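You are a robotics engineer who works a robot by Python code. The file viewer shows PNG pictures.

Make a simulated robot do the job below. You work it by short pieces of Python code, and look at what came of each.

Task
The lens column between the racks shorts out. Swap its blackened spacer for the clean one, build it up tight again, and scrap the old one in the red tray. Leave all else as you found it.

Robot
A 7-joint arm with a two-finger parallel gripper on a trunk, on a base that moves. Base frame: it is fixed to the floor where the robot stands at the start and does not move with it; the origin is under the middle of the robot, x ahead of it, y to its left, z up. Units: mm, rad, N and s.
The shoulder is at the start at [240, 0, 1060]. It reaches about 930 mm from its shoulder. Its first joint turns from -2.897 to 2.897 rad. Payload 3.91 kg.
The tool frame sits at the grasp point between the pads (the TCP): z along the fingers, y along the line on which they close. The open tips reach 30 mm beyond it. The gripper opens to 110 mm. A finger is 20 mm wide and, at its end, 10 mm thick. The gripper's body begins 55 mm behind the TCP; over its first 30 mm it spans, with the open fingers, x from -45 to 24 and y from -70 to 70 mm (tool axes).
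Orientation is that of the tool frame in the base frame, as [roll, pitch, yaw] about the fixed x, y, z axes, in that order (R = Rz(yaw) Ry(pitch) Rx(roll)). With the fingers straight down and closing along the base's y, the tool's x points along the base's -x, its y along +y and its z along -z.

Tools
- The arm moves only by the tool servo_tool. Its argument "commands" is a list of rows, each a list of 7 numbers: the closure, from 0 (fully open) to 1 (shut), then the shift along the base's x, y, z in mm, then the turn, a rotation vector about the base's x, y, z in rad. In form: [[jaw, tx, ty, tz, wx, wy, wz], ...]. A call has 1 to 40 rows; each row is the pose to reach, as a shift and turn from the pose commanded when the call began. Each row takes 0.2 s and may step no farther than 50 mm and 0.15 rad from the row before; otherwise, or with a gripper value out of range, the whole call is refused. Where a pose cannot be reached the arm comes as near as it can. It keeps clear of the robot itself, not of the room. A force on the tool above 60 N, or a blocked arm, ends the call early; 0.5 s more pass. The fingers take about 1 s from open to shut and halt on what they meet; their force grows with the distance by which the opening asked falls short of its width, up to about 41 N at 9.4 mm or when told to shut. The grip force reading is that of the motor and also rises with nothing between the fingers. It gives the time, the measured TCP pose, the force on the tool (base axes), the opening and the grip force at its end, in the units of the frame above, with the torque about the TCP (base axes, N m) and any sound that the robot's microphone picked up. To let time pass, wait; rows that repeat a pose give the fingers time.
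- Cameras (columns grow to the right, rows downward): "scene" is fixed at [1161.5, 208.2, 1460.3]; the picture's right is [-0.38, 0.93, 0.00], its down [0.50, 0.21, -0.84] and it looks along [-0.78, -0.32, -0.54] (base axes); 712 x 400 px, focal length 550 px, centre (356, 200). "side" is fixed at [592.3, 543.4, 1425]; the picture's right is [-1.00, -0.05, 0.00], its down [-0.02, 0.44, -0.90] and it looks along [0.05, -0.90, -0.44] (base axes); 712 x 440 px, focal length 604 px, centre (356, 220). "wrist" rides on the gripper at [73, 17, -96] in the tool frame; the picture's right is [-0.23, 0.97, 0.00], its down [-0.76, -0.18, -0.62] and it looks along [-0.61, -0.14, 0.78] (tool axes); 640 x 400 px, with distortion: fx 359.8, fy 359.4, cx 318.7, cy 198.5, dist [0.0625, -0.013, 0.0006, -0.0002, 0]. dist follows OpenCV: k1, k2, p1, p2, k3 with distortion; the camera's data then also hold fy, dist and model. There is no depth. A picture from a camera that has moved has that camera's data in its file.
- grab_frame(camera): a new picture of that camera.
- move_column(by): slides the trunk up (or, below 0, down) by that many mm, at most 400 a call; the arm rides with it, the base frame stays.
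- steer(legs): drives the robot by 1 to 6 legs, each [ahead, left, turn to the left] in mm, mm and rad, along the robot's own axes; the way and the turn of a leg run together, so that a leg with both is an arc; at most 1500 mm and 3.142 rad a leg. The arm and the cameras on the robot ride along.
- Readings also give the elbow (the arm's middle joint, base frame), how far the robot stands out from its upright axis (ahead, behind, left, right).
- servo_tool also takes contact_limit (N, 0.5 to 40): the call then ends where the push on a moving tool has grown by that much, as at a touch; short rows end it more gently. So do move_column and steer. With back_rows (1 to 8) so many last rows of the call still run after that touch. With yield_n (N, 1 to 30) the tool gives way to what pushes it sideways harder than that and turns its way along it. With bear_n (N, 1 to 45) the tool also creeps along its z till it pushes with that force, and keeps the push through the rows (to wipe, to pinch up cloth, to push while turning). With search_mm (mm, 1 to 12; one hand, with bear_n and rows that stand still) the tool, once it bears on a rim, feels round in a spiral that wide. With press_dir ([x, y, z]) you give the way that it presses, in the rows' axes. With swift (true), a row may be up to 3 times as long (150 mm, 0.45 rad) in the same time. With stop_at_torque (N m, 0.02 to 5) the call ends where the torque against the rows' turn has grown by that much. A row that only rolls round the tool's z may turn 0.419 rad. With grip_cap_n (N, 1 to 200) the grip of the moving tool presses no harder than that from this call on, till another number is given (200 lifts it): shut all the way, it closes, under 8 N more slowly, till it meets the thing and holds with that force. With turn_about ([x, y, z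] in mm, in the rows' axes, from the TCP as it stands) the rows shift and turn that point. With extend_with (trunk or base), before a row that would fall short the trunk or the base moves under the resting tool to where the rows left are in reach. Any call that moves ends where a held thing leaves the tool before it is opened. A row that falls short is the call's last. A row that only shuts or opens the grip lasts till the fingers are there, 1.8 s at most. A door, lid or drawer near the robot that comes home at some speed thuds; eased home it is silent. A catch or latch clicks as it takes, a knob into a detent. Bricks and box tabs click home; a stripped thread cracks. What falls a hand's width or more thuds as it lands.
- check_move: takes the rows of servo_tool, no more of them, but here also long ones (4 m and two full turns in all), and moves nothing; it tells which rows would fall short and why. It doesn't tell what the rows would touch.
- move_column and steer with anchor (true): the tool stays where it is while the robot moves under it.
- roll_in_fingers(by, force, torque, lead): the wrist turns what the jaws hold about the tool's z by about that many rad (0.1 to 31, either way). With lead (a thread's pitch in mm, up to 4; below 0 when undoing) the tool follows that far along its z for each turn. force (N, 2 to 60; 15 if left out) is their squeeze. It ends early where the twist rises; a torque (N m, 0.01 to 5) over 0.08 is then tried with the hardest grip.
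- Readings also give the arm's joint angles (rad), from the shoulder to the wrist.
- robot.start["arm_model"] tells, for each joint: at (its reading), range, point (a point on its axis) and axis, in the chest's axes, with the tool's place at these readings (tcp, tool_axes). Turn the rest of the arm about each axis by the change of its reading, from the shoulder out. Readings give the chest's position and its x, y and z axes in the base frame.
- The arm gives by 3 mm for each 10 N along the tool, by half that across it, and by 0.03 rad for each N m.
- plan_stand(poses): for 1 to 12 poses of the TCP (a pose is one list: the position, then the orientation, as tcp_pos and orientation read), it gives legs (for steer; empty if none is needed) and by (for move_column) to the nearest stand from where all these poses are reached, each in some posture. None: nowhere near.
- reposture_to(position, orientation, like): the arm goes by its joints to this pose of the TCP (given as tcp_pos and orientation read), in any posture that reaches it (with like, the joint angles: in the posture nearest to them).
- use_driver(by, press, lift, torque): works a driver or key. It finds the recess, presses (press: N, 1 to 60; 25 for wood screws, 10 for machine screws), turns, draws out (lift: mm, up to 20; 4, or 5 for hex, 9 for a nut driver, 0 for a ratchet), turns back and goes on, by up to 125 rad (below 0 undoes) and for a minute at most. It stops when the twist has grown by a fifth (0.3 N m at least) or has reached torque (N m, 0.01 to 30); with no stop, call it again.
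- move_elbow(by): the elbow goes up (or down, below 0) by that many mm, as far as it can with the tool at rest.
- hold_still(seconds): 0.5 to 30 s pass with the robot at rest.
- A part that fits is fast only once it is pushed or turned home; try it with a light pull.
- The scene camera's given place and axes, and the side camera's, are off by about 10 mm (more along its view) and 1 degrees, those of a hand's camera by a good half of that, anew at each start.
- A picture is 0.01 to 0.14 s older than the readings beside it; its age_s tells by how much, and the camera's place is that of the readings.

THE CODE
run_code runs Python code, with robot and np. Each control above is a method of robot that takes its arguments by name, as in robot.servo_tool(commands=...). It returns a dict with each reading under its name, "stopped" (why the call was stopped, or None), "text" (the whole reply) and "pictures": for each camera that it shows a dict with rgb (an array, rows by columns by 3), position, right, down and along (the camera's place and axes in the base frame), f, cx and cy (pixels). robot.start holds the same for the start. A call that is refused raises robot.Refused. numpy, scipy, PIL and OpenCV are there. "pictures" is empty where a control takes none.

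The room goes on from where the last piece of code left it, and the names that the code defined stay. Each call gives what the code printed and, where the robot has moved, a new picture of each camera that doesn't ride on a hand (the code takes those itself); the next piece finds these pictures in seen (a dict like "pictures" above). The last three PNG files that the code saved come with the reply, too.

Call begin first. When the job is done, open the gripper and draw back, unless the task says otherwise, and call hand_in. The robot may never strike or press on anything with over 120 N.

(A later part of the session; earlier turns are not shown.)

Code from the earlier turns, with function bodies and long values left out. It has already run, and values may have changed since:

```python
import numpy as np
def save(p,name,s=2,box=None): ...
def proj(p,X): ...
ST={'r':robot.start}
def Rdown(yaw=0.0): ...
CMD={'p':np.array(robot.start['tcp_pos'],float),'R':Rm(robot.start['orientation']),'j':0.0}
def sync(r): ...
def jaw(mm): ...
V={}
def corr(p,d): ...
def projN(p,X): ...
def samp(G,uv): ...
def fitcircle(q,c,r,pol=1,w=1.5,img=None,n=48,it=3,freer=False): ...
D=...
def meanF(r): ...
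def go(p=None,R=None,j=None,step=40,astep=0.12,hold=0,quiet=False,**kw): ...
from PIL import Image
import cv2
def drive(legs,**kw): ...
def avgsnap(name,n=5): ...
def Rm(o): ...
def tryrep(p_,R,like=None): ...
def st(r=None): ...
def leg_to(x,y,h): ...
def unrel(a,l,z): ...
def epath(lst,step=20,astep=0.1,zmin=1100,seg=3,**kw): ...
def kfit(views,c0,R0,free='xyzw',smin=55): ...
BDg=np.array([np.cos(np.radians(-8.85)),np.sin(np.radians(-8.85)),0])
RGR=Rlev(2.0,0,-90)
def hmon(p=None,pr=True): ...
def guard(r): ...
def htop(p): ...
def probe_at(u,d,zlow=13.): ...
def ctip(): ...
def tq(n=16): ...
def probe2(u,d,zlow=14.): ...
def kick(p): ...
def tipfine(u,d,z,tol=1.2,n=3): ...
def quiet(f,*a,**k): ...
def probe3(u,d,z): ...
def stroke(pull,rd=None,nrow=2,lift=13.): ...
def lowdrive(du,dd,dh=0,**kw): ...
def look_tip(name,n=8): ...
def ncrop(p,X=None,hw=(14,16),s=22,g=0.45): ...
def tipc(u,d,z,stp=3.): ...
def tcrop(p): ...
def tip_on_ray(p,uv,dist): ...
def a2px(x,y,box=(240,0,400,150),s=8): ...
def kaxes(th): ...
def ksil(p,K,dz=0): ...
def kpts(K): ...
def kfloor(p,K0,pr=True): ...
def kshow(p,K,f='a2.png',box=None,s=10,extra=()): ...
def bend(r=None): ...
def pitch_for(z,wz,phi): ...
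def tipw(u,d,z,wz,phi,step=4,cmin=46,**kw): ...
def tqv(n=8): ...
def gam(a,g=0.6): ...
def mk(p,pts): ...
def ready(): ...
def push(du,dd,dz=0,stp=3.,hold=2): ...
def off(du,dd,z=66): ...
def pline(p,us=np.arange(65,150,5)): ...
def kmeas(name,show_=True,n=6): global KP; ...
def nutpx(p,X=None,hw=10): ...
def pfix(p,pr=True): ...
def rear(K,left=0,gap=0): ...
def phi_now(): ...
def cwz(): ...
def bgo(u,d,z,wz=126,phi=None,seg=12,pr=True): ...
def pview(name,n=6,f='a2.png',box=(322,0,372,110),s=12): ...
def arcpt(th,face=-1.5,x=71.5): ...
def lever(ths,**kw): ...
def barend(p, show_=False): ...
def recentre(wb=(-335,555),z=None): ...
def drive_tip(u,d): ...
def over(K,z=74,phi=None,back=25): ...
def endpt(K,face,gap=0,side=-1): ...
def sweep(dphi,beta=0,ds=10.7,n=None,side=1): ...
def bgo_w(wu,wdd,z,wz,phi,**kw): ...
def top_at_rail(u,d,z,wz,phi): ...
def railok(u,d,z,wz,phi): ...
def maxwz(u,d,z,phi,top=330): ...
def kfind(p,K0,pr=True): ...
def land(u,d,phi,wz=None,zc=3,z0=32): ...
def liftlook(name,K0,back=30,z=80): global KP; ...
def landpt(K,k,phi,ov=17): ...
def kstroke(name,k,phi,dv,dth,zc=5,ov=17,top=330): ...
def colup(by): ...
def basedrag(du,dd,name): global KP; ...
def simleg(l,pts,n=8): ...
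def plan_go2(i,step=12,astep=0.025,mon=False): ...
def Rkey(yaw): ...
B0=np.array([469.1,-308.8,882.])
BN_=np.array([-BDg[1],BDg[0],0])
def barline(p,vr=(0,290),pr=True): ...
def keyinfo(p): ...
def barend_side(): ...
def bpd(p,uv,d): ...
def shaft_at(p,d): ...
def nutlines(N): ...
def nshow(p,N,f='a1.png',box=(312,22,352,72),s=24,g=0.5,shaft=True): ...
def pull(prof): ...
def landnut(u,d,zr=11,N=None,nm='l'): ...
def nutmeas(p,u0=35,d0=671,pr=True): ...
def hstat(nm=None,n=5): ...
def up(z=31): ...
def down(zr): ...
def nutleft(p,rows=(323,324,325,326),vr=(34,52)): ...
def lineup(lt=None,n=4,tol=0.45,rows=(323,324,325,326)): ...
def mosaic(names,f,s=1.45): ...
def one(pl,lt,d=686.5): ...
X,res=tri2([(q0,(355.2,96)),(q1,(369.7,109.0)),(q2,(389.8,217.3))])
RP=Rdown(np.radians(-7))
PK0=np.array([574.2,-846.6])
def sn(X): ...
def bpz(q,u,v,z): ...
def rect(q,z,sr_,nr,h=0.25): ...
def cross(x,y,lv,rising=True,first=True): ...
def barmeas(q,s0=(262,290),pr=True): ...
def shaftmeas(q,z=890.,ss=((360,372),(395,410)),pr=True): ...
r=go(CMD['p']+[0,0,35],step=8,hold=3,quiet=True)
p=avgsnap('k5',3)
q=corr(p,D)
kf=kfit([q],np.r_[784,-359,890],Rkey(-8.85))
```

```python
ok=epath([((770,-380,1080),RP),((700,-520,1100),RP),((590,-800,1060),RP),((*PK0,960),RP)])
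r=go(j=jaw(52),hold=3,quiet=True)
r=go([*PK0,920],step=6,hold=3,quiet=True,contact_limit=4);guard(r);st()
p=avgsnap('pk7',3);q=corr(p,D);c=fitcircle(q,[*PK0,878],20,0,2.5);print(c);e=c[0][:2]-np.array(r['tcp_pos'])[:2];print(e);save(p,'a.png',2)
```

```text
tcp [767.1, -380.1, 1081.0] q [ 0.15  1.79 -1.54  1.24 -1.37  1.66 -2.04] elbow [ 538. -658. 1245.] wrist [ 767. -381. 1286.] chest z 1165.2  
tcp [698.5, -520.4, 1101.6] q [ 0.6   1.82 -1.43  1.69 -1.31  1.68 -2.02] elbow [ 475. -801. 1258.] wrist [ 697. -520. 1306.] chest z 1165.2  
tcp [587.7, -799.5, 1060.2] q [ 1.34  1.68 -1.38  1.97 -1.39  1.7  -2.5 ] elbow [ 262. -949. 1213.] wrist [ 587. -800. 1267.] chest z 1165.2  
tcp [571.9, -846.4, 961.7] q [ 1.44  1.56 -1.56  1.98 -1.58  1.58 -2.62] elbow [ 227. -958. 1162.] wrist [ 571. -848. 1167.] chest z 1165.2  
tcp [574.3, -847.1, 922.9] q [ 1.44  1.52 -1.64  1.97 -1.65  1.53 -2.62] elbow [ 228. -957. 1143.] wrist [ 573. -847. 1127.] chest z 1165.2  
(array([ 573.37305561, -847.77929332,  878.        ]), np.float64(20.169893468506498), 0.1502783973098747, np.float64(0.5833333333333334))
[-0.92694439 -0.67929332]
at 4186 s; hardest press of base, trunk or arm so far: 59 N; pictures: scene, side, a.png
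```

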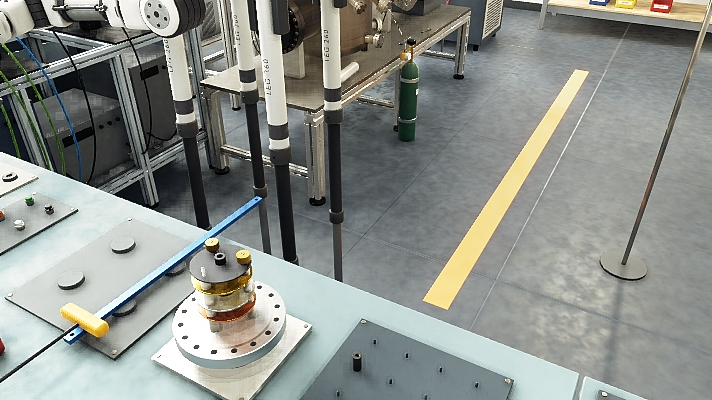

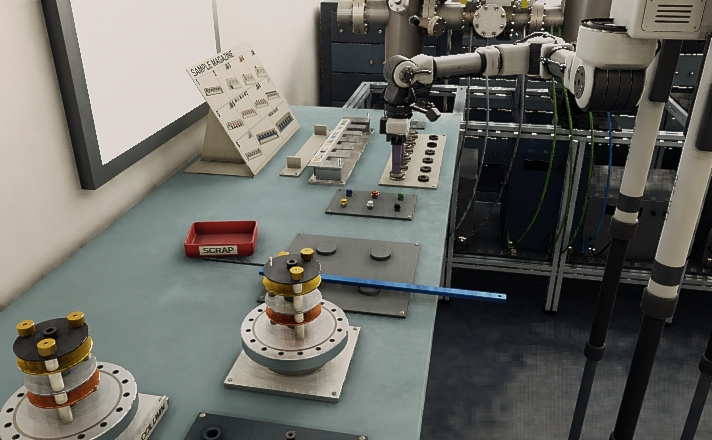

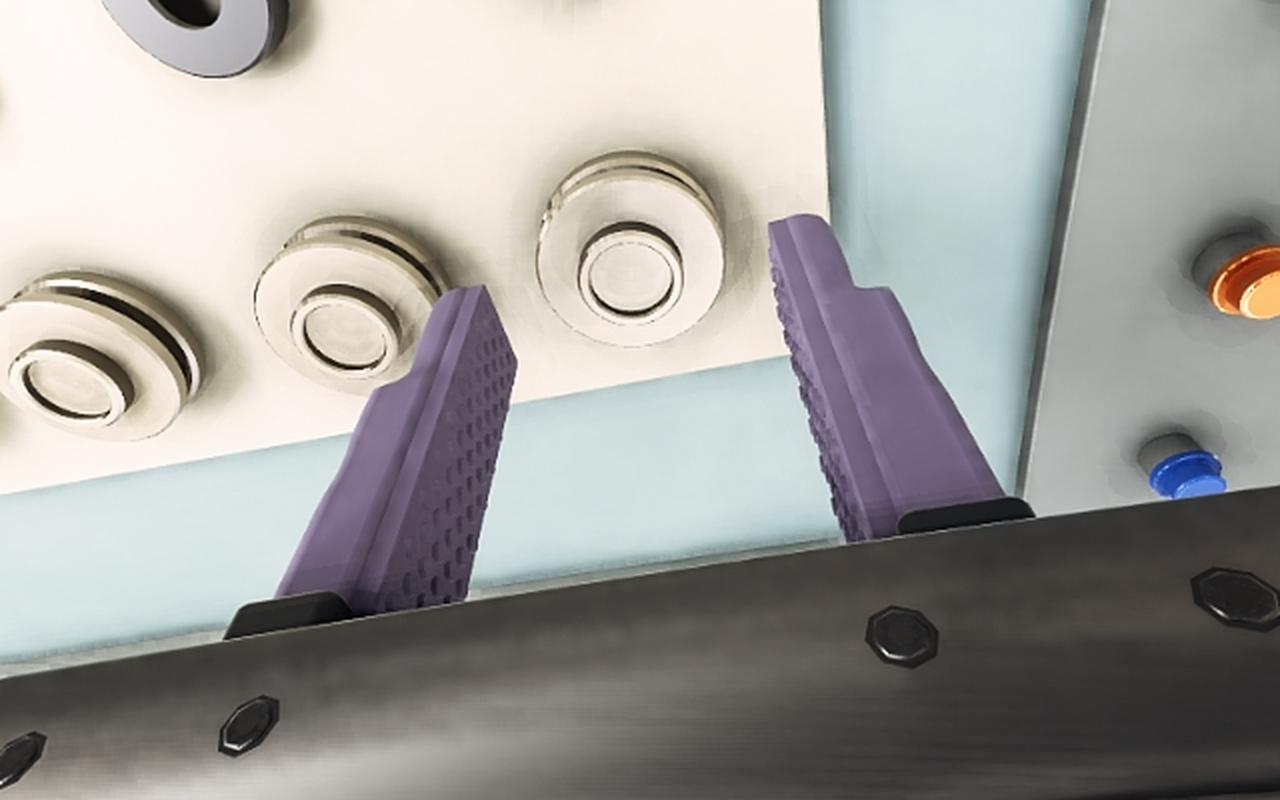

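```python
r=go([*PK0,896.5],step=3,hold=3,quiet=True,contact_limit=4);print(r['stopped']);st()
r=go(j=1,hold=6,grip_cap_n=25,quiet=True);print(r['opening'],r['gripper_force'],r['contact_force'],r['tcp_pos'])
PKG=dict(tcp=list(r['tcp_pos']),ori=list(r['orientation']),base=list(r['robot x, y, heading']))
p=avgsnap('pk8',3);q=corr(p,D);c=fitcircle(q,[*r['tcp_pos'][:2],878],20,0,2.5);print(c);PT_=Rm(r['orientation']).inv().apply(c[0]-r['tcp_pos']);print('puck flange top in tool',PT_)
r=go(CMD['p']+[0,0,12],step=2,hold=1,quiet=True);guard(r)
KP=B0+323.5*BDg-1.0*BN_
ok=epath([((*PK0,980),RP),((590,-780,1040),RP),((700,-520,1040),RP),((KP[0],KP[1],1000),Rdown(np.radians(-8.85))),((KP[0],KP[1],948),Rdown(np.radians(-8.85)))],step=12)
r=robot.hold_still(seconds=2);ST['r']=r;print(r['opening'],meanF(r))
p=avgsnap('pk9',3);q=corr(p,D);save(p,'a.png',2)
X=np.array(r['tcp_pos'])+Rm(r['orientation']).apply(PT_);c=fitcircle(q,X,20,0,2);print(sn(X),sn(c[0]),c[1:]);barmeas(q,(262,280))
```

```text
None
tcp [572.9, -847.3, 898.9] q [ 1.44  1.5  -1.66  1.96 -1.67  1.51 -2.62] elbow [ 229. -957. 1127.] wrist [ 573. -847. 1102.] chest z 1155.2  
39.7 24.1 [-0.2, 0.0, -0.7] [572.9, -847.2, 898.9]
(array([ 572.20606558, -848.20832863,  878.        ]), np.float64(20.64930962001314), 0.16510360740932561, np.float64(0.1875))
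puck flange top in tool [ 0.61264195 -1.1160619  20.89706552]
tcp [572.7, -847.8, 981.5] q [ 1.44  1.61 -1.52  1.97 -1.52  1.6  -2.62] elbow [ 228. -958. 1171.] wrist [ 572. -848. 1185.] chest z 1155.2  
tcp [589.5, -779.5, 1040.2] q [ 1.32  1.7  -1.41  2.   -1.39  1.66 -2.44] elbow [ 271. -948. 1206.] wrist [ 589. -781. 1245.] chest z 1155.1  
tcp [700.3, -518.8, 1039.1] q [ 0.6   1.75 -1.5   1.73 -1.38  1.61 -2.01] elbow [ 479. -807. 1222.] wrist [ 699. -521. 1243.] chest z 1155.1  
tcp [790.1, -359.2, 1002.4] q [ 0.06  1.69 -1.61  1.13 -1.44  1.59 -2.05] elbow [ 549. -631. 1196.] wrist [ 789. -360. 1206.] chest z 1155.1  
tcp [787.2, -360.4, 947.6] q [ 0.07  1.62 -1.66  1.15 -1.49  1.52 -2.04] elbow [ 551. -634. 1170.] wrist [ 788. -362. 1153.] chest z 1155.1  
39.7 [-0.34 -0.07 -1.34]
[321.6  -3.3 927.2] [323.3  -3.7 927.2] (np.float64(20.66056954345653), 0.1356276213767275, np.float64(0.6875))
Traceback (most recent call last):
  File "code467", line 10, in <module>
    X=np.array(r['tcp_pos'])+Rm(r['orientation']).apply(PT_);c=fitcircle(q,X,20,0,2);print(sn(X),sn(c[0]),c[1:]);barmeas(q,(262,280))
                                                                                                                 ~~~~~~~^^^^^^^^^^^^^
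  File "code463", line 14, in barmeas
    S,N,I=rect(q,882,(340,365),(l2-3.5,l2-1));b=(I[...,2]-I[...,0]).mean(1);e=cross(S,b,(b[:20].mean()+b[-20:].mean())/2,False,False)
          ~~~~^^^^^^^^^^^^^^^^^^^^^^^^^^^^^^^
  File "code463", line 2, in rect
    S=np.arange(*sr_,h);N=np.arange(*nr,h);P=B0+S[:,None,None]*BDg+N[None,:,None]*BN_;P[...,2]=z
                          ~~~~~~~~~^^^^^^^
ValueError: arange: cannot compute length
at 4217 s; hardest press of base, trunk or arm so far: 59 N; pictures: scene, side, a.png
```

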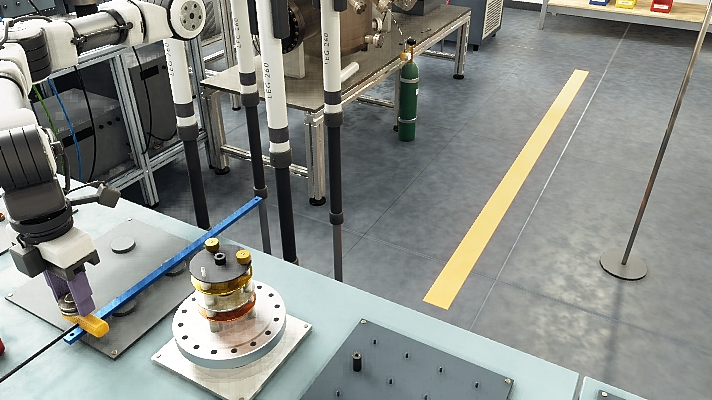

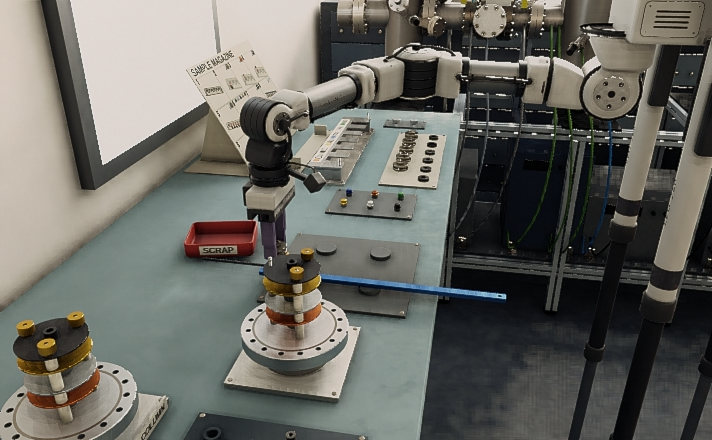

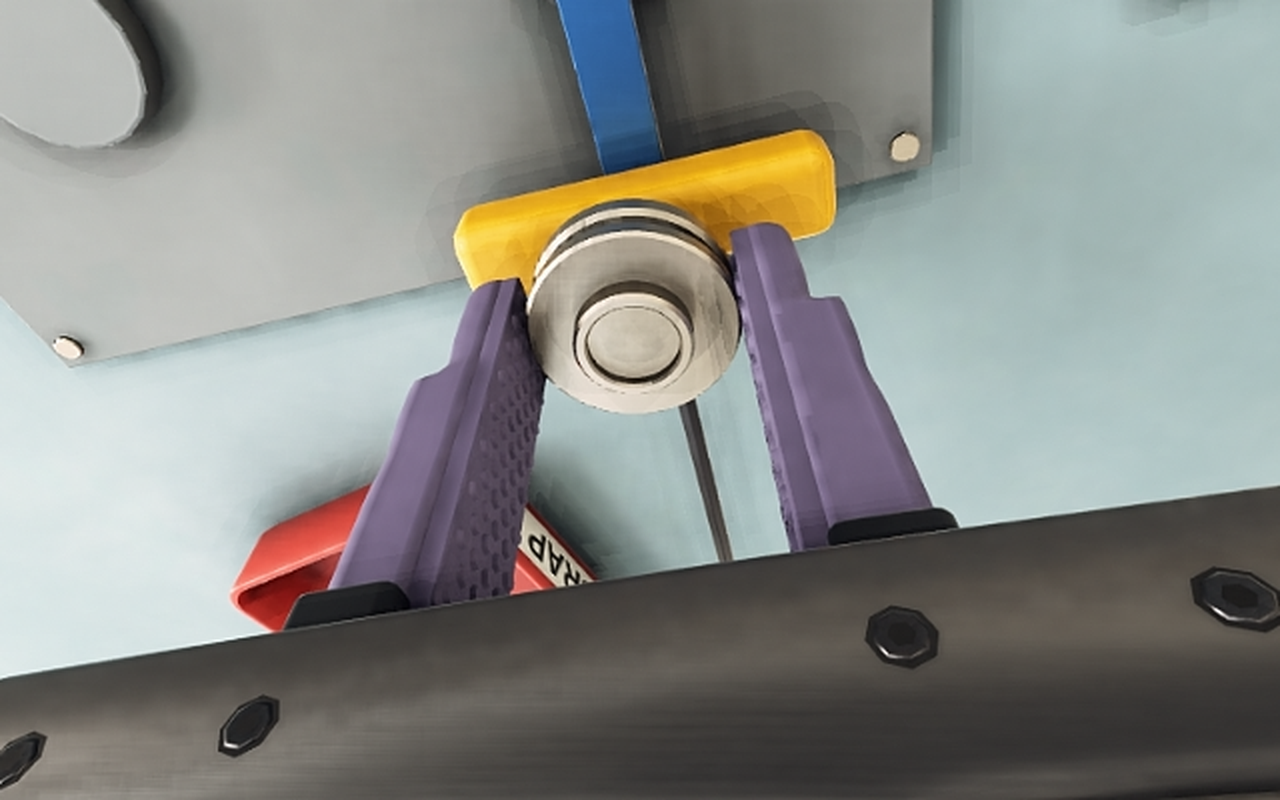

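```python
P_=CMD['p']+0.8*BDg+1.0*BN_
for z in (938,935,934,933.3,932.6,931.9,931.2,930.5):
    r=go([P_[0],P_[1],z],step=1.5,hold=2,quiet=True);guard(r);r=robot.hold_still(seconds=2);ST['r']=r;F=meanF(r);print(z,sn(r['tcp_pos']),F)
    if F[2]>-1.0 or r['tcp_pos'][2]<933.3: break
p=avgsnap('pk10',3);save(p,'a.png',2)
```

```text
938 [323.4   0.9 940.5] [ 0.19  0.08 -1.33]
935 [324.2  -1.2 936.1] [-0.18  0.09 -1.5 ]
934 [322.9  -1.4 935.9] [ 0.08 -0.07 -1.25]
933.3 [324.   -1.9 935. ] [-0.02  0.04 -1.22]
932.6 [324.1  -1.9 934.5] [ 0.01 -0.08 -1.24]
931.9 [323.3  -0.7 933.1] [ 0.12  0.1  -1.41]
at 4234 s; hardest press of base, trunk or arm so far: 59 N; pictures: scene, side, a.png
```

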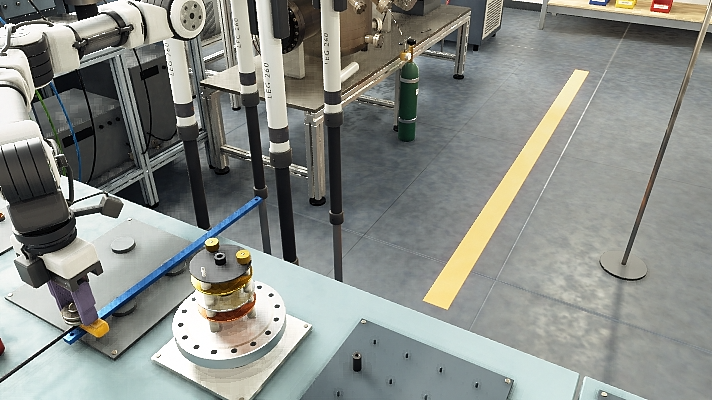

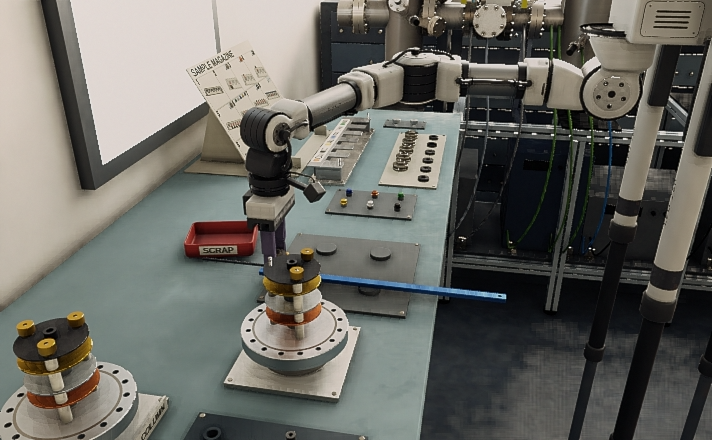

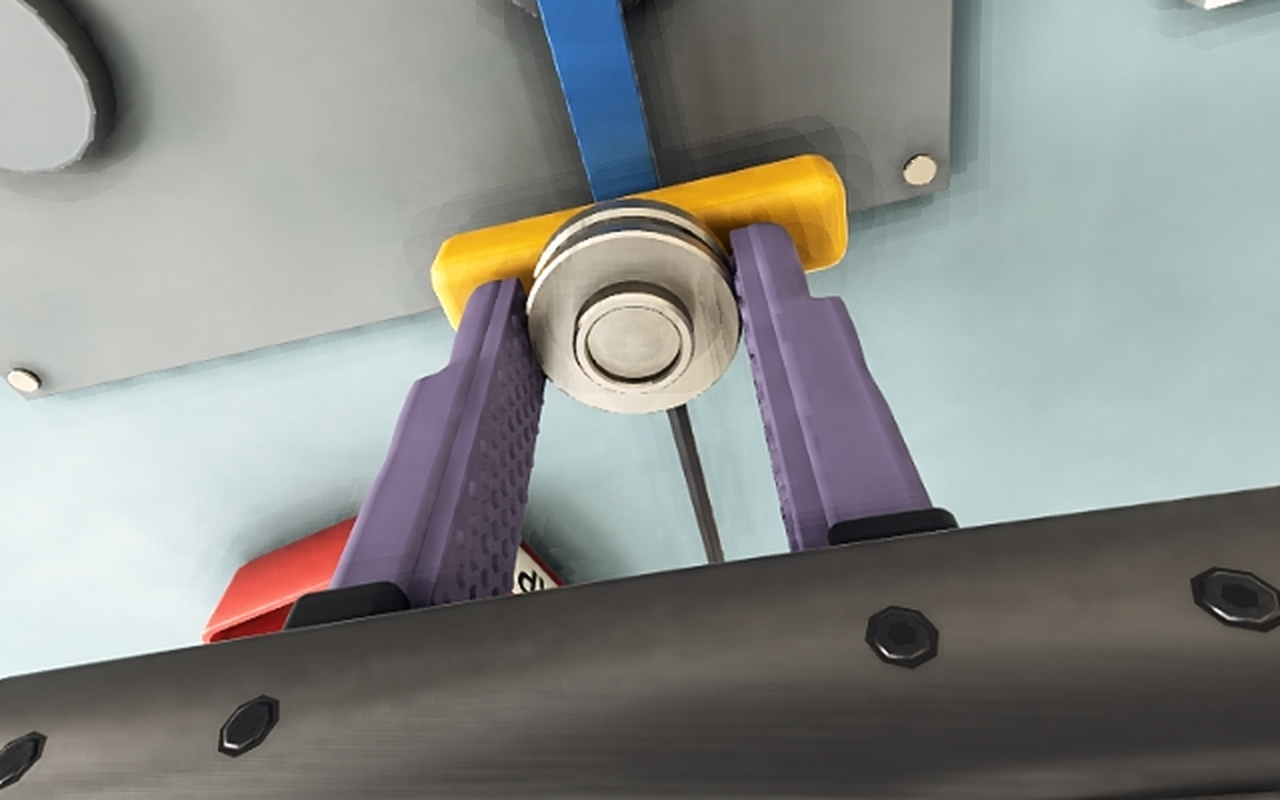

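```python
for z in (931.3,930.7,930.1,929.5,928.9,928.3):
    r=go([P_[0],P_[1],z],step=1.5,hold=2,quiet=True);guard(r);r=robot.hold_still(seconds=2);ST['r']=r;F=meanF(r);print(z,sn(r['tcp_pos']),F)
    if F[2]>-1.0: break
p=avgsnap('pk10',3);save(p,'a.png',2)
```

```text
931.3 [323.3  -1.3 931.4] [-0.03 -0.2  -0.36]
at 4237 s; hardest press of base, trunk or arm so far: 59 N; pictures: scene, side, a.png
```

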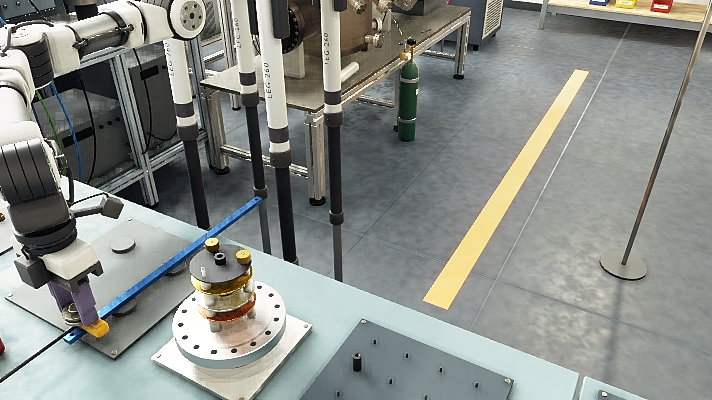

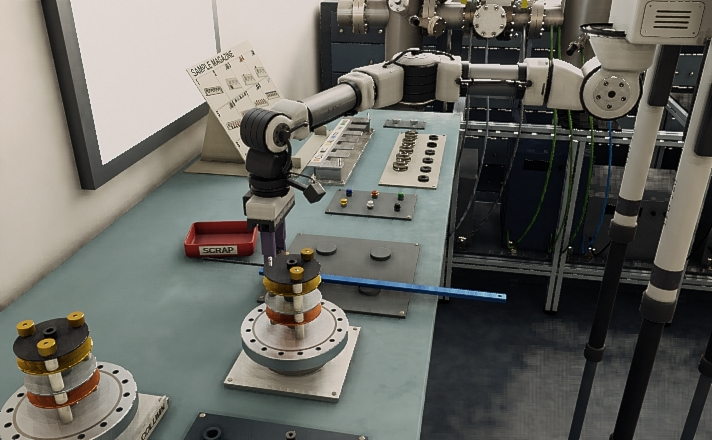

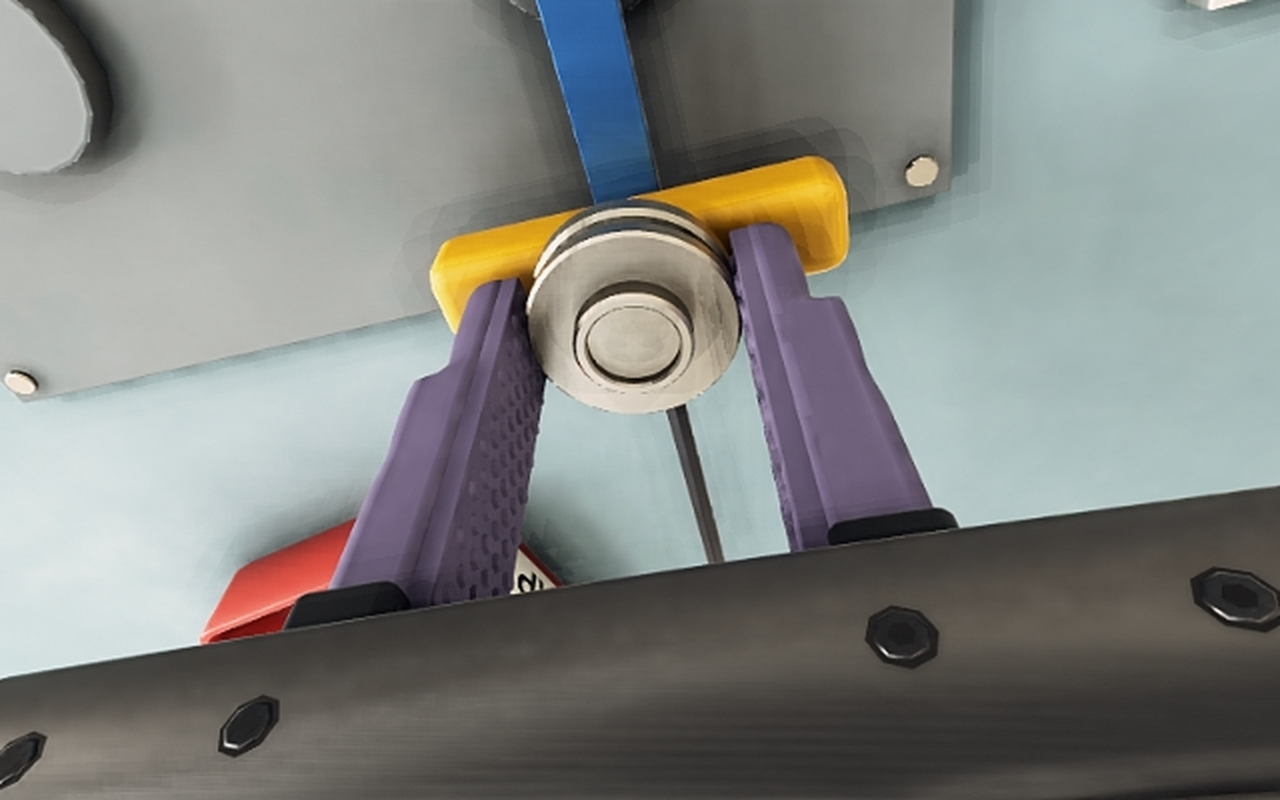

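```python
r=go(j=jaw(56),hold=6,quiet=True);r=go(CMD['p']+[0,0,25],step=3,hold=1,quiet=True);guard(r)
r=go(j=jaw(104),hold=4,quiet=True)
r=go(CMD['p']+[0,0,10]+35*BDg,step=6,hold=3,quiet=True);guard(r);pa=avgsnap('pk11',4);save(pa,'a.png',2)
r=go(CMD['p']-85*BDg,step=8,hold=3,quiet=True);guard(r);pb=avgsnap('pk12',4);save(pb,'b.png',2)
for p in (pa,pb):
    q=corr(p,D);c=fitcircle(q,[*KP[:2],912],20.3,0,2.5);print(sn(c[0]),c[1:])
```

```text
[322.6  -2.6 912. ] (np.float64(20.22890431681705), 0.16507387531438006, np.float64(0.5625))
[323.5  -1.9 912. ] (np.float64(19.992531069849218), 0.13076964167658361, np.float64(0.625))
at 4248 s; hardest press of base, trunk or arm so far: 59 N; pictures: scene, side, a.png, b.png
```

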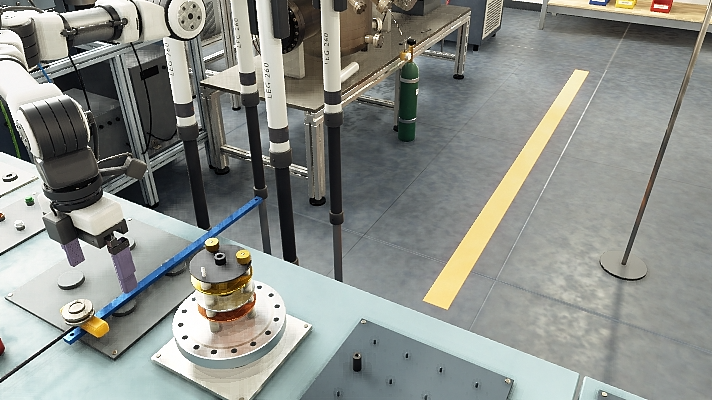

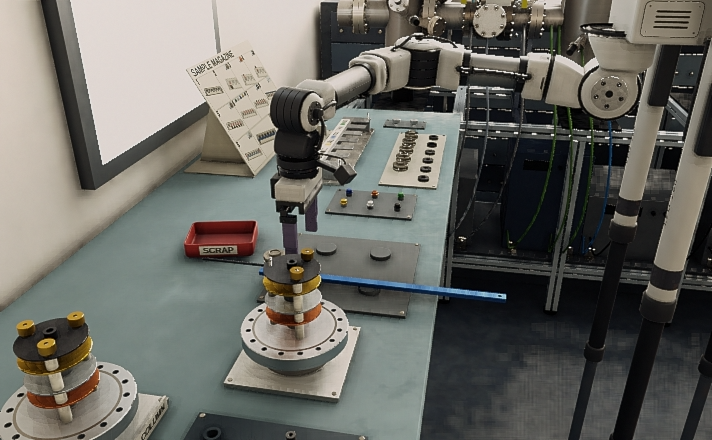

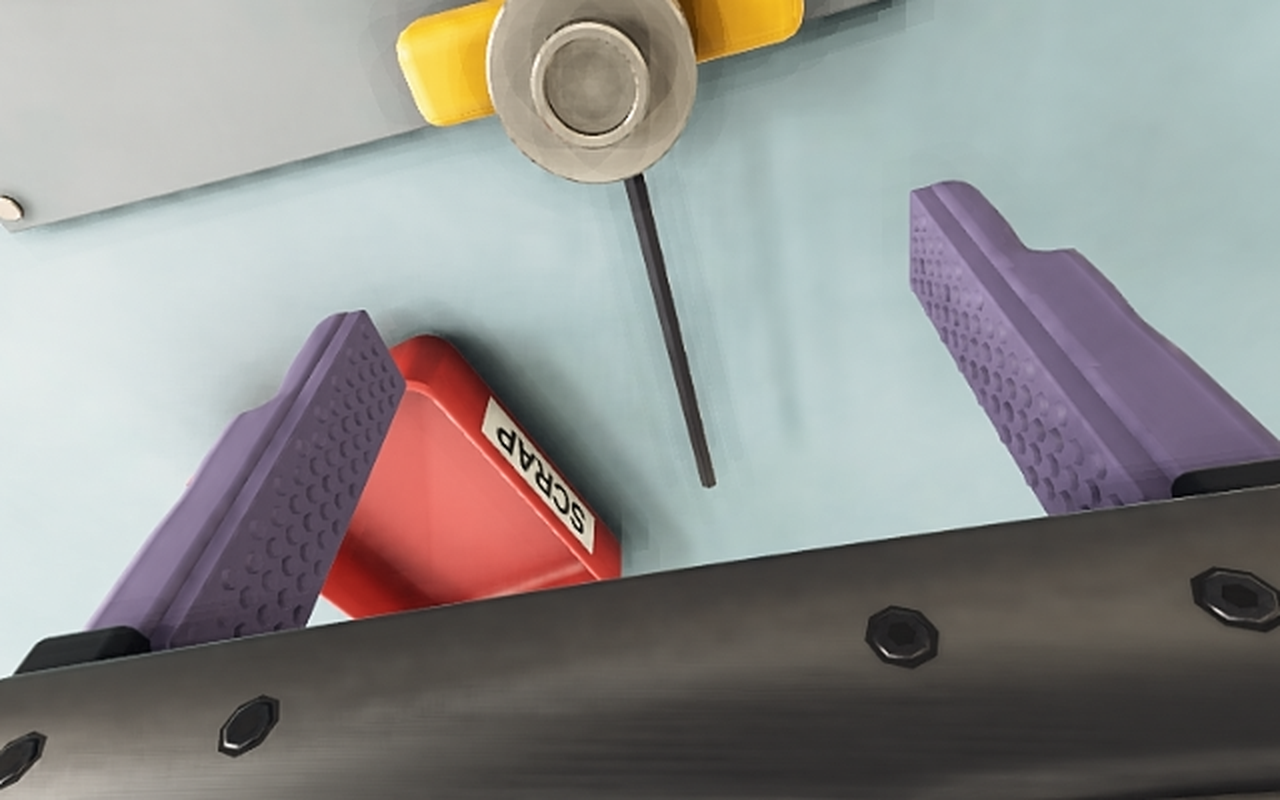

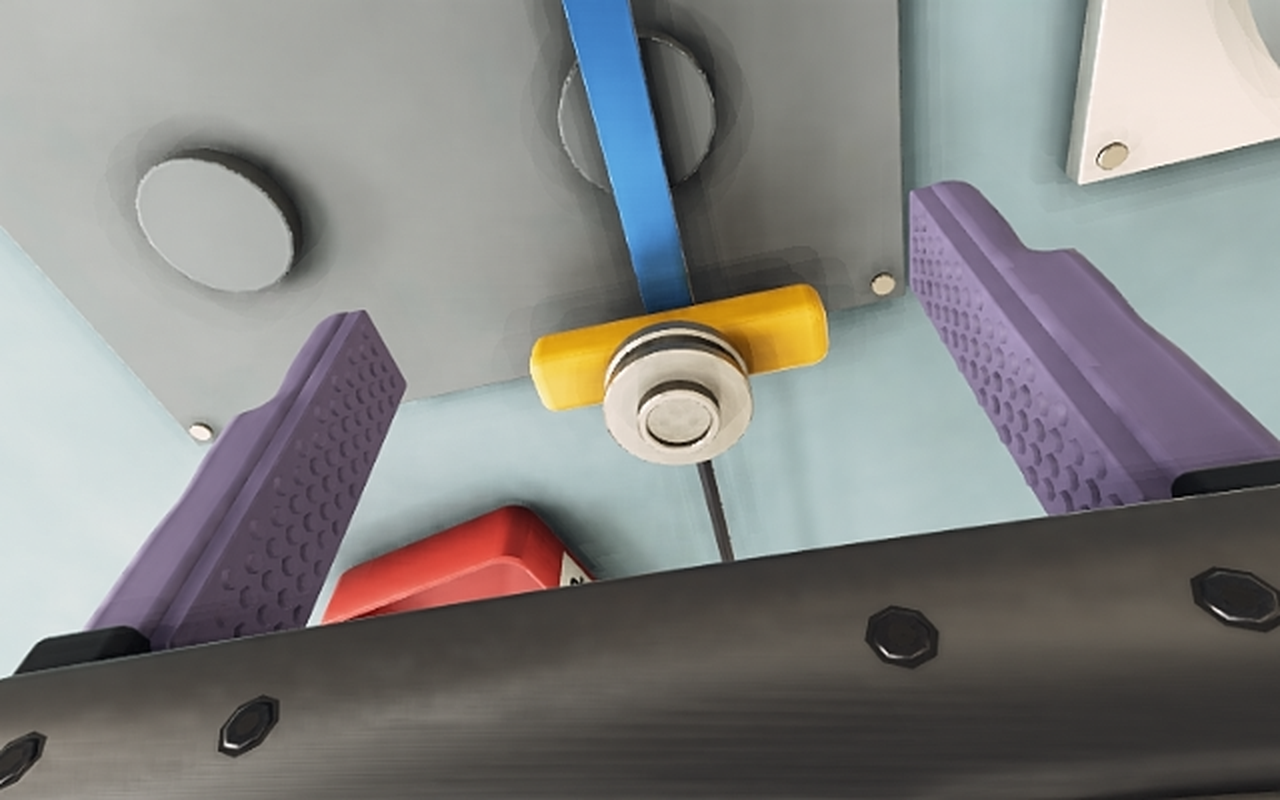

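```python
q=corr(V['pk11'],D)
S,N,I=rect(q,892,(295,350),(-38,-28));y=(I[...,0]-I[...,2]).mean(1);lv=(y.max()+y.min())/2;a,b=cross(S,y,lv),cross(S,y,lv,False,False);print('handle rear/front',a,b,(a+b)/2)
S,N,I=rect(q,890,(318,326),(-55,55));y=(I[...,0]-I[...,2]).mean(0);lv=60;a,b=cross(N,y,lv),cross(N,y,lv,False,False);print('handle right/left',a,b,(a+b)/2)
shaftmeas(q,890,((360,372),(440,455)))
S,N,I=rect(q,890,(450,475),(-3.5,-0.5));y=I[...,1].mean(1);print('tip',cross(S,y,(y.min()+y.max())/2))
q=corr(V['pk12'],D)
for s0 in ((215,230),(285,300)):
    S,N,I=rect(q,882,s0,(-20,20));b=(I[...,2]-I[...,0]).mean(0);lv=(np.percentile(b,85)+np.percentile(b,15))/2;print(s0,cross(N,b,lv),cross(N,b,lv,False,False))
```

```text
handle rear/front 308.284753163822 329.5696767046148 318.9272149342184
handle right/left -44.65536043714425 42.013307680517684 -1.3210263783132845
shaft [[366.0, -1.3], [447.5, -1.4]] yaw rel -0.07 n at 320: -1.24
tip 461.34332905727825
(215, 230) -5.3945698653284655 9.009386614242615
(285, 300) -7.3008396797154305 6.503896090894432
at 4248 s; hardest press of base, trunk or arm so far: 59 N; pictures: none, as the robot has not moved
```

```python
ok=epath([((*CMD['p'][:2],1100),Rdown(np.radians(-8.85))),(unrel(650,69,1180),Rdown(np.radians(0)))])
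r=go(j=jaw(26),hold=4,quiet=True)
r=drive([leg_to(-330,-500,-7.5)],contact_limit=15)
r=drive([leg_to(-518,-248,-8.3)],contact_limit=15);st()
r=tryrep([323,-286,1030],RGR,like=[0.75,1.81,-2.15,2.08,-0.35,-1.19,-2.46]);st()
```

```text
tcp [740.8, -352.2, 1102.1] q [ 0.12  1.83 -1.51  1.28 -1.34  1.7  -1.93] elbow [ 537. -647. 1249.] wrist [ 741. -354. 1304.] chest z 1155.1  
tcp [605.5, -585.1, 1181.5] q [ 0.88  1.89 -1.17  1.91 -1.12  1.82 -2.11] elbow [ 399. -865. 1283.] wrist [ 605. -586. 1386.] chest z 1155.6  
base [-328.3, -498.9, -0.129] tcp [322.1, -516.0, 1182.3] elbow [118.7, -796.4, 1284.9] stop None
base [-518.6, -243.1, -0.146] tcp [134.6, -275.3, 1181.9] elbow [-74.3, -552.9, 1283.4] stop None
tcp [134.6, -275.3, 1181.9] q [ 0.87  1.89 -1.17  1.91 -1.12  1.82 -2.11] elbow [ -77. -551. 1286.] wrist [ 134. -275. 1388.] chest z 1158.1  
[323.9, -286.1, 1030.1] [0.775, 1.843, -2.121, 2.105, -0.326, -1.175, -2.473] elbow [-42.0, -542.0, 1234.0] chest z 1155.5 None
tcp [323.9, -286.1, 1030.1] q [ 0.78  1.84 -2.12  2.1  -0.33 -1.18 -2.47] elbow [ -44. -544. 1234.] wrist [ 117. -294. 1028.] chest z 1155.5
at 4278 s; hardest press of base, trunk or arm so far: 59 N; pictures: scene, side
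```

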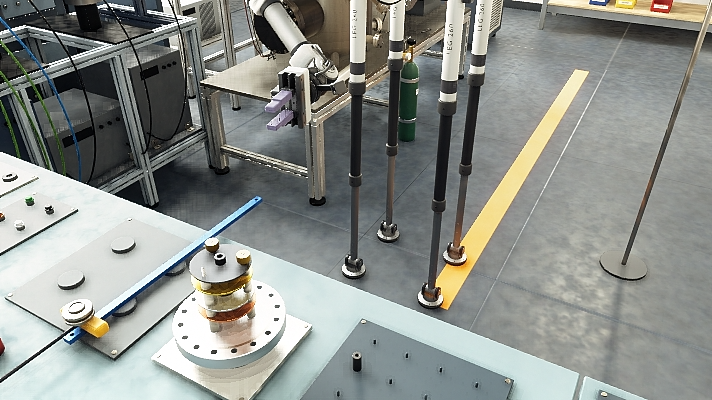

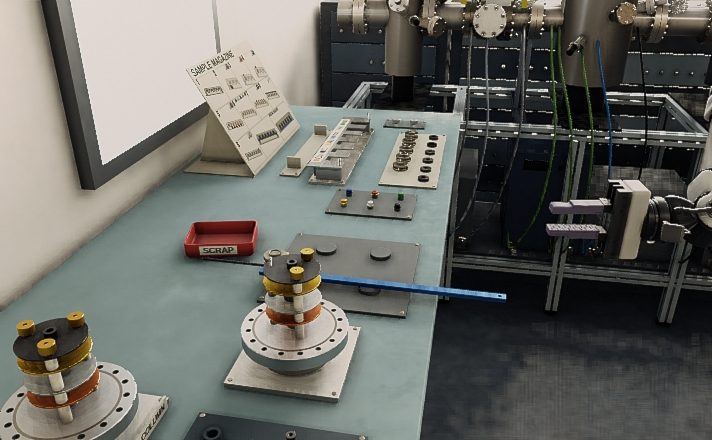

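```python
r=robot.move_column(by=-140,contact_limit=6);guard(r);sync(r);st()
G5=B0-59.4*BDg-0.8*BN_;G5[2]=877.5
r=go(G5-70*BDg,RGR,step=5,hold=3,quiet=True,contact_limit=4);guard(r);st();print(sn(r['tcp_pos']),r['opening'])
p=avgsnap('g0',3);save(p,'a.png',2)
q=corr(p,D)
im=cv2.resize(p['rgb'],None,fx=2,fy=2,interpolation=cv2.INTER_CUBIC).copy()
for n_ in(-7.5,6.5):
    for z in(874,882):
        X=B0-71.4*BDg+n_*BN_;X[2]=z;uv=(proj(q,X)+0.5)*2-0.5;cv2.circle(im,tuple(int(round(a)) for a in uv),2,(255,0,0),-1)
Image.fromarray(im[0:450,450:850]).resize((1000,1125),Image.BICUBIC).save('a.png')
```

```text
tcp [322.9, -285.6, 888.9] q [ 0.77  1.85 -2.13  2.1  -0.33 -1.18 -2.47] elbow [ -42. -543. 1096.] wrist [ 119. -295.  888.] chest z 1016.3  
tcp [342.8, -289.0, 879.1] q [ 0.74  1.82 -2.14  2.03 -0.35 -1.14 -2.45] elbow [ -34. -539. 1085.] wrist [ 137. -298.  877.] chest z 1016.3  
[-127.8    0.1  879.1] 25.4
at 4289 s; hardest press of base, trunk or arm so far: 59 N; pictures: scene, side, a.png
```

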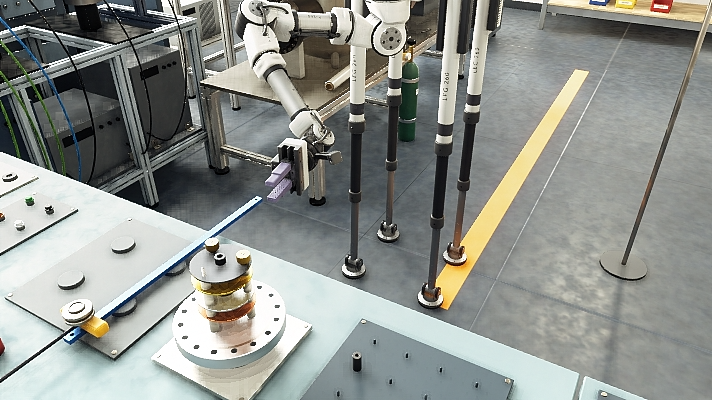

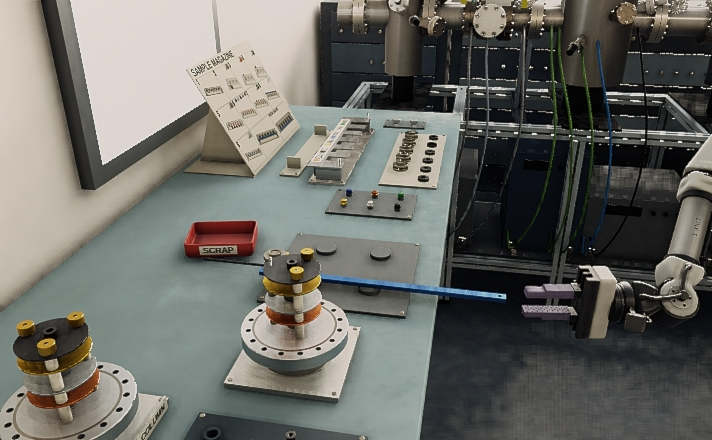

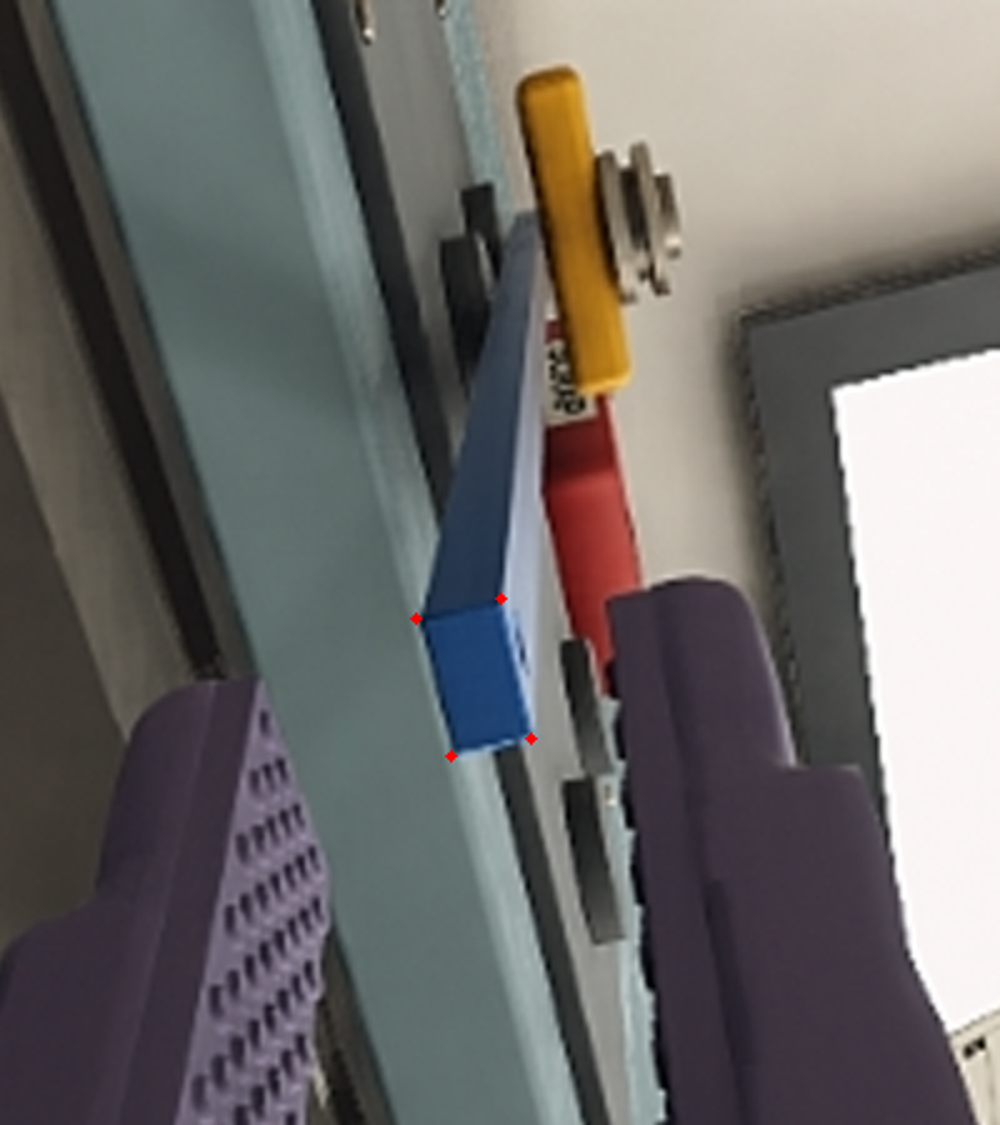

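```python
r=go(G5+[0,0,-0.8],RGR,step=5,hold=3,quiet=True,contact_limit=3);guard(r);st();print(sn(r['tcp_pos']),r['orientation'])
for k in range(4):
    e=np.r_[G5[:2],878.2]-np.array(ST['r']['tcp_pos'])
    if abs(e[2])<0.5 and np.linalg.norm(e[:2])<1.0: break
    r=go(CMD['p']+0.7*e,hold=3,quiet=True);print(sn(r['tcp_pos']),r['orientation'])
r=go(j=jaw(14),hold=5,quiet=True);print(r['opening'],sn(r['tcp_pos']));p=avgsnap('g1',3);hmon(p)
r=go(j=1,hold=6,grip_cap_n=200,quiet=True);print(r['opening'],r['gripper_force'],sn(r['tcp_pos']),r['orientation'],r['contact_force'],r['ft_torque'])
GP5=dict(base=list(r['robot x, y, heading']),tcp=list(r['tcp_pos']),ori=list(r['orientation']),q=list(r['joint angles']),chest=r['chest position'][2],cmd=CMD['p'].copy())
p=avgsnap('g2',4);hmon(p);save(p,'a.png',5,(260,0,420,220));print(tqv(4))
```

```text
tcp [410.2, -301.7, 877.9] q [ 0.66  1.78 -2.13  1.79 -0.35 -0.99 -2.41] elbow [ -13. -520. 1073.] wrist [ 205. -309.  876.] chest z 1016.3  
[-59.3  -2.  877.9] [1.569, 0.002, 1.608]
[-59.4  -0.7 878.7] [1.569, 0.002, 1.608]
[-59.4  -0.7 878.7] [1.569, 0.002, 1.608]
[-58.7  -0.7 877.8] [1.569, 0.002, 1.608]
14.3 [-58.7  -0.7 877.8]
handle u 341.53 v 50.94 len 73.50 thick 13.79 ang 79.89
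8.0 40.8 [-58.7  -0.7 878.3] [1.569, 0.002, 1.608] [0.2, 0.1, 1.6] [0.0, 0.01, 0.01]
handle u 341.36 v 50.85 len 73.70 thick 13.73 ang 79.91
[0.027 0.005 0.091]
at 4302 s; hardest press of base, trunk or arm so far: 59 N; pictures: scene, side, a.png
```

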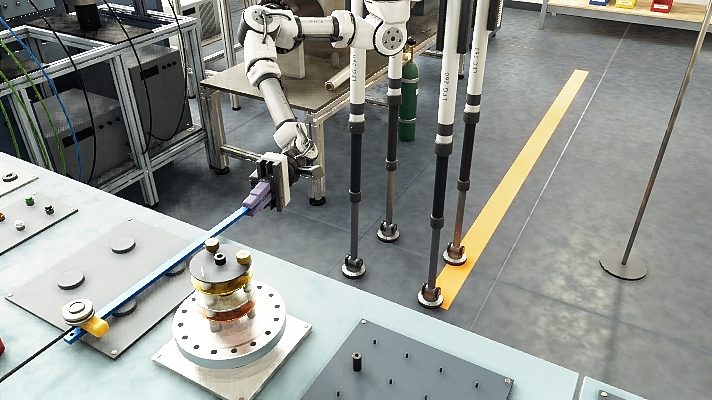

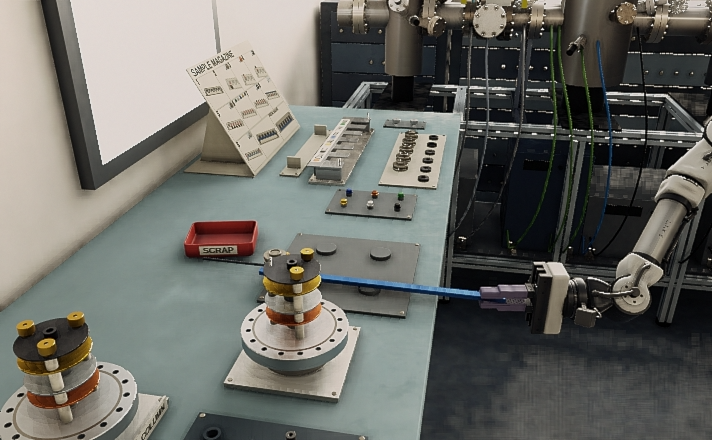

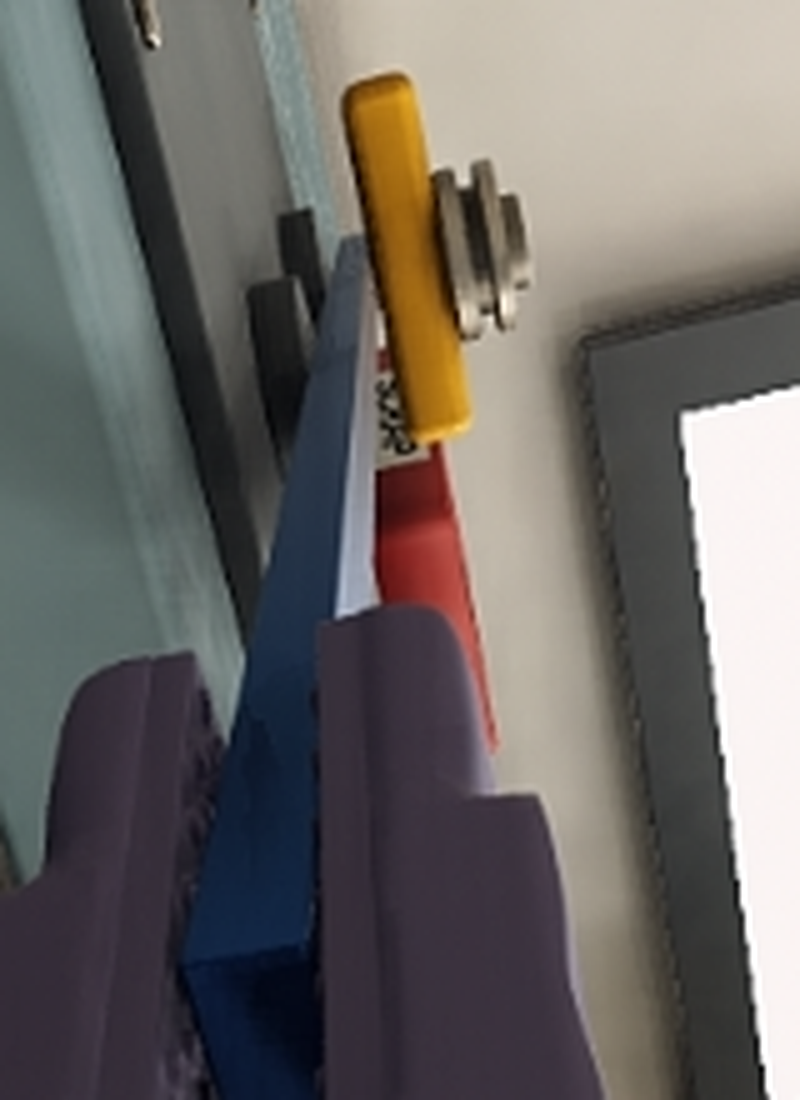

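```python
P5=CMD['p'].copy()
for dz in (2,4,7,10,14,18,22):
    r=go(P5+[0,0,dz],step=1,hold=2,quiet=True);guard(r);t=tqv(3);h=hmon(pr=False);print(dz,r['tcp_pos'],r['orientation'],r['opening'],r['gripper_force'],t,h.round(2))
    if h[0]<335: break
p=avgsnap('g3',3);save(p,'a.png',5,(260,0,420,220))
```

```text
2 [411.0, -299.1, 879.1] [1.574, 0.0, 1.607] 8.0 40.9 [0.077 0.22  0.354] [341.3   51.01  73.65  13.69  79.9 ]
4 [409.9, -299.5, 881.6] [1.578, -0.001, 1.607] 8.0 41.1 [0.222 0.167 0.207] [340.89  50.77  73.42  13.88  79.72]
7 [410.6, -300.2, 883.6] [1.584, -0.003, 1.604] 8.0 41.2 [ 0.434  0.137 -0.128] [340.38  51.08  73.35  13.87  80.11]
10 [410.2, -299.7, 886.5] [1.591, -0.007, 1.604] 8.0 41.0 [ 0.598  0.073 -0.185] [339.7   51.01  73.69  14.09  79.83]
14 [410.2, -299.8, 890.7] [1.598, -0.005, 1.603] 8.0 41.0 [0.864 0.    0.352] [338.45  51.13  73.2   14.13  79.63]
18 [411.5, -299.1, 892.9] [1.603, -0.008, 1.603] 8.1 41.3 [ 0.996  0.01  -0.321] [337.88  51.61  73.52  14.04  79.3 ]
22 [409.8, -299.9, 899.7] [1.602, -0.008, 1.603] 8.1 40.7 [0.999 0.007 0.261] [337.64  51.51  73.28  14.08  79.32]
at 4320 s; hardest press of base, trunk or arm so far: 59 N; pictures: scene, side, a.png
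```

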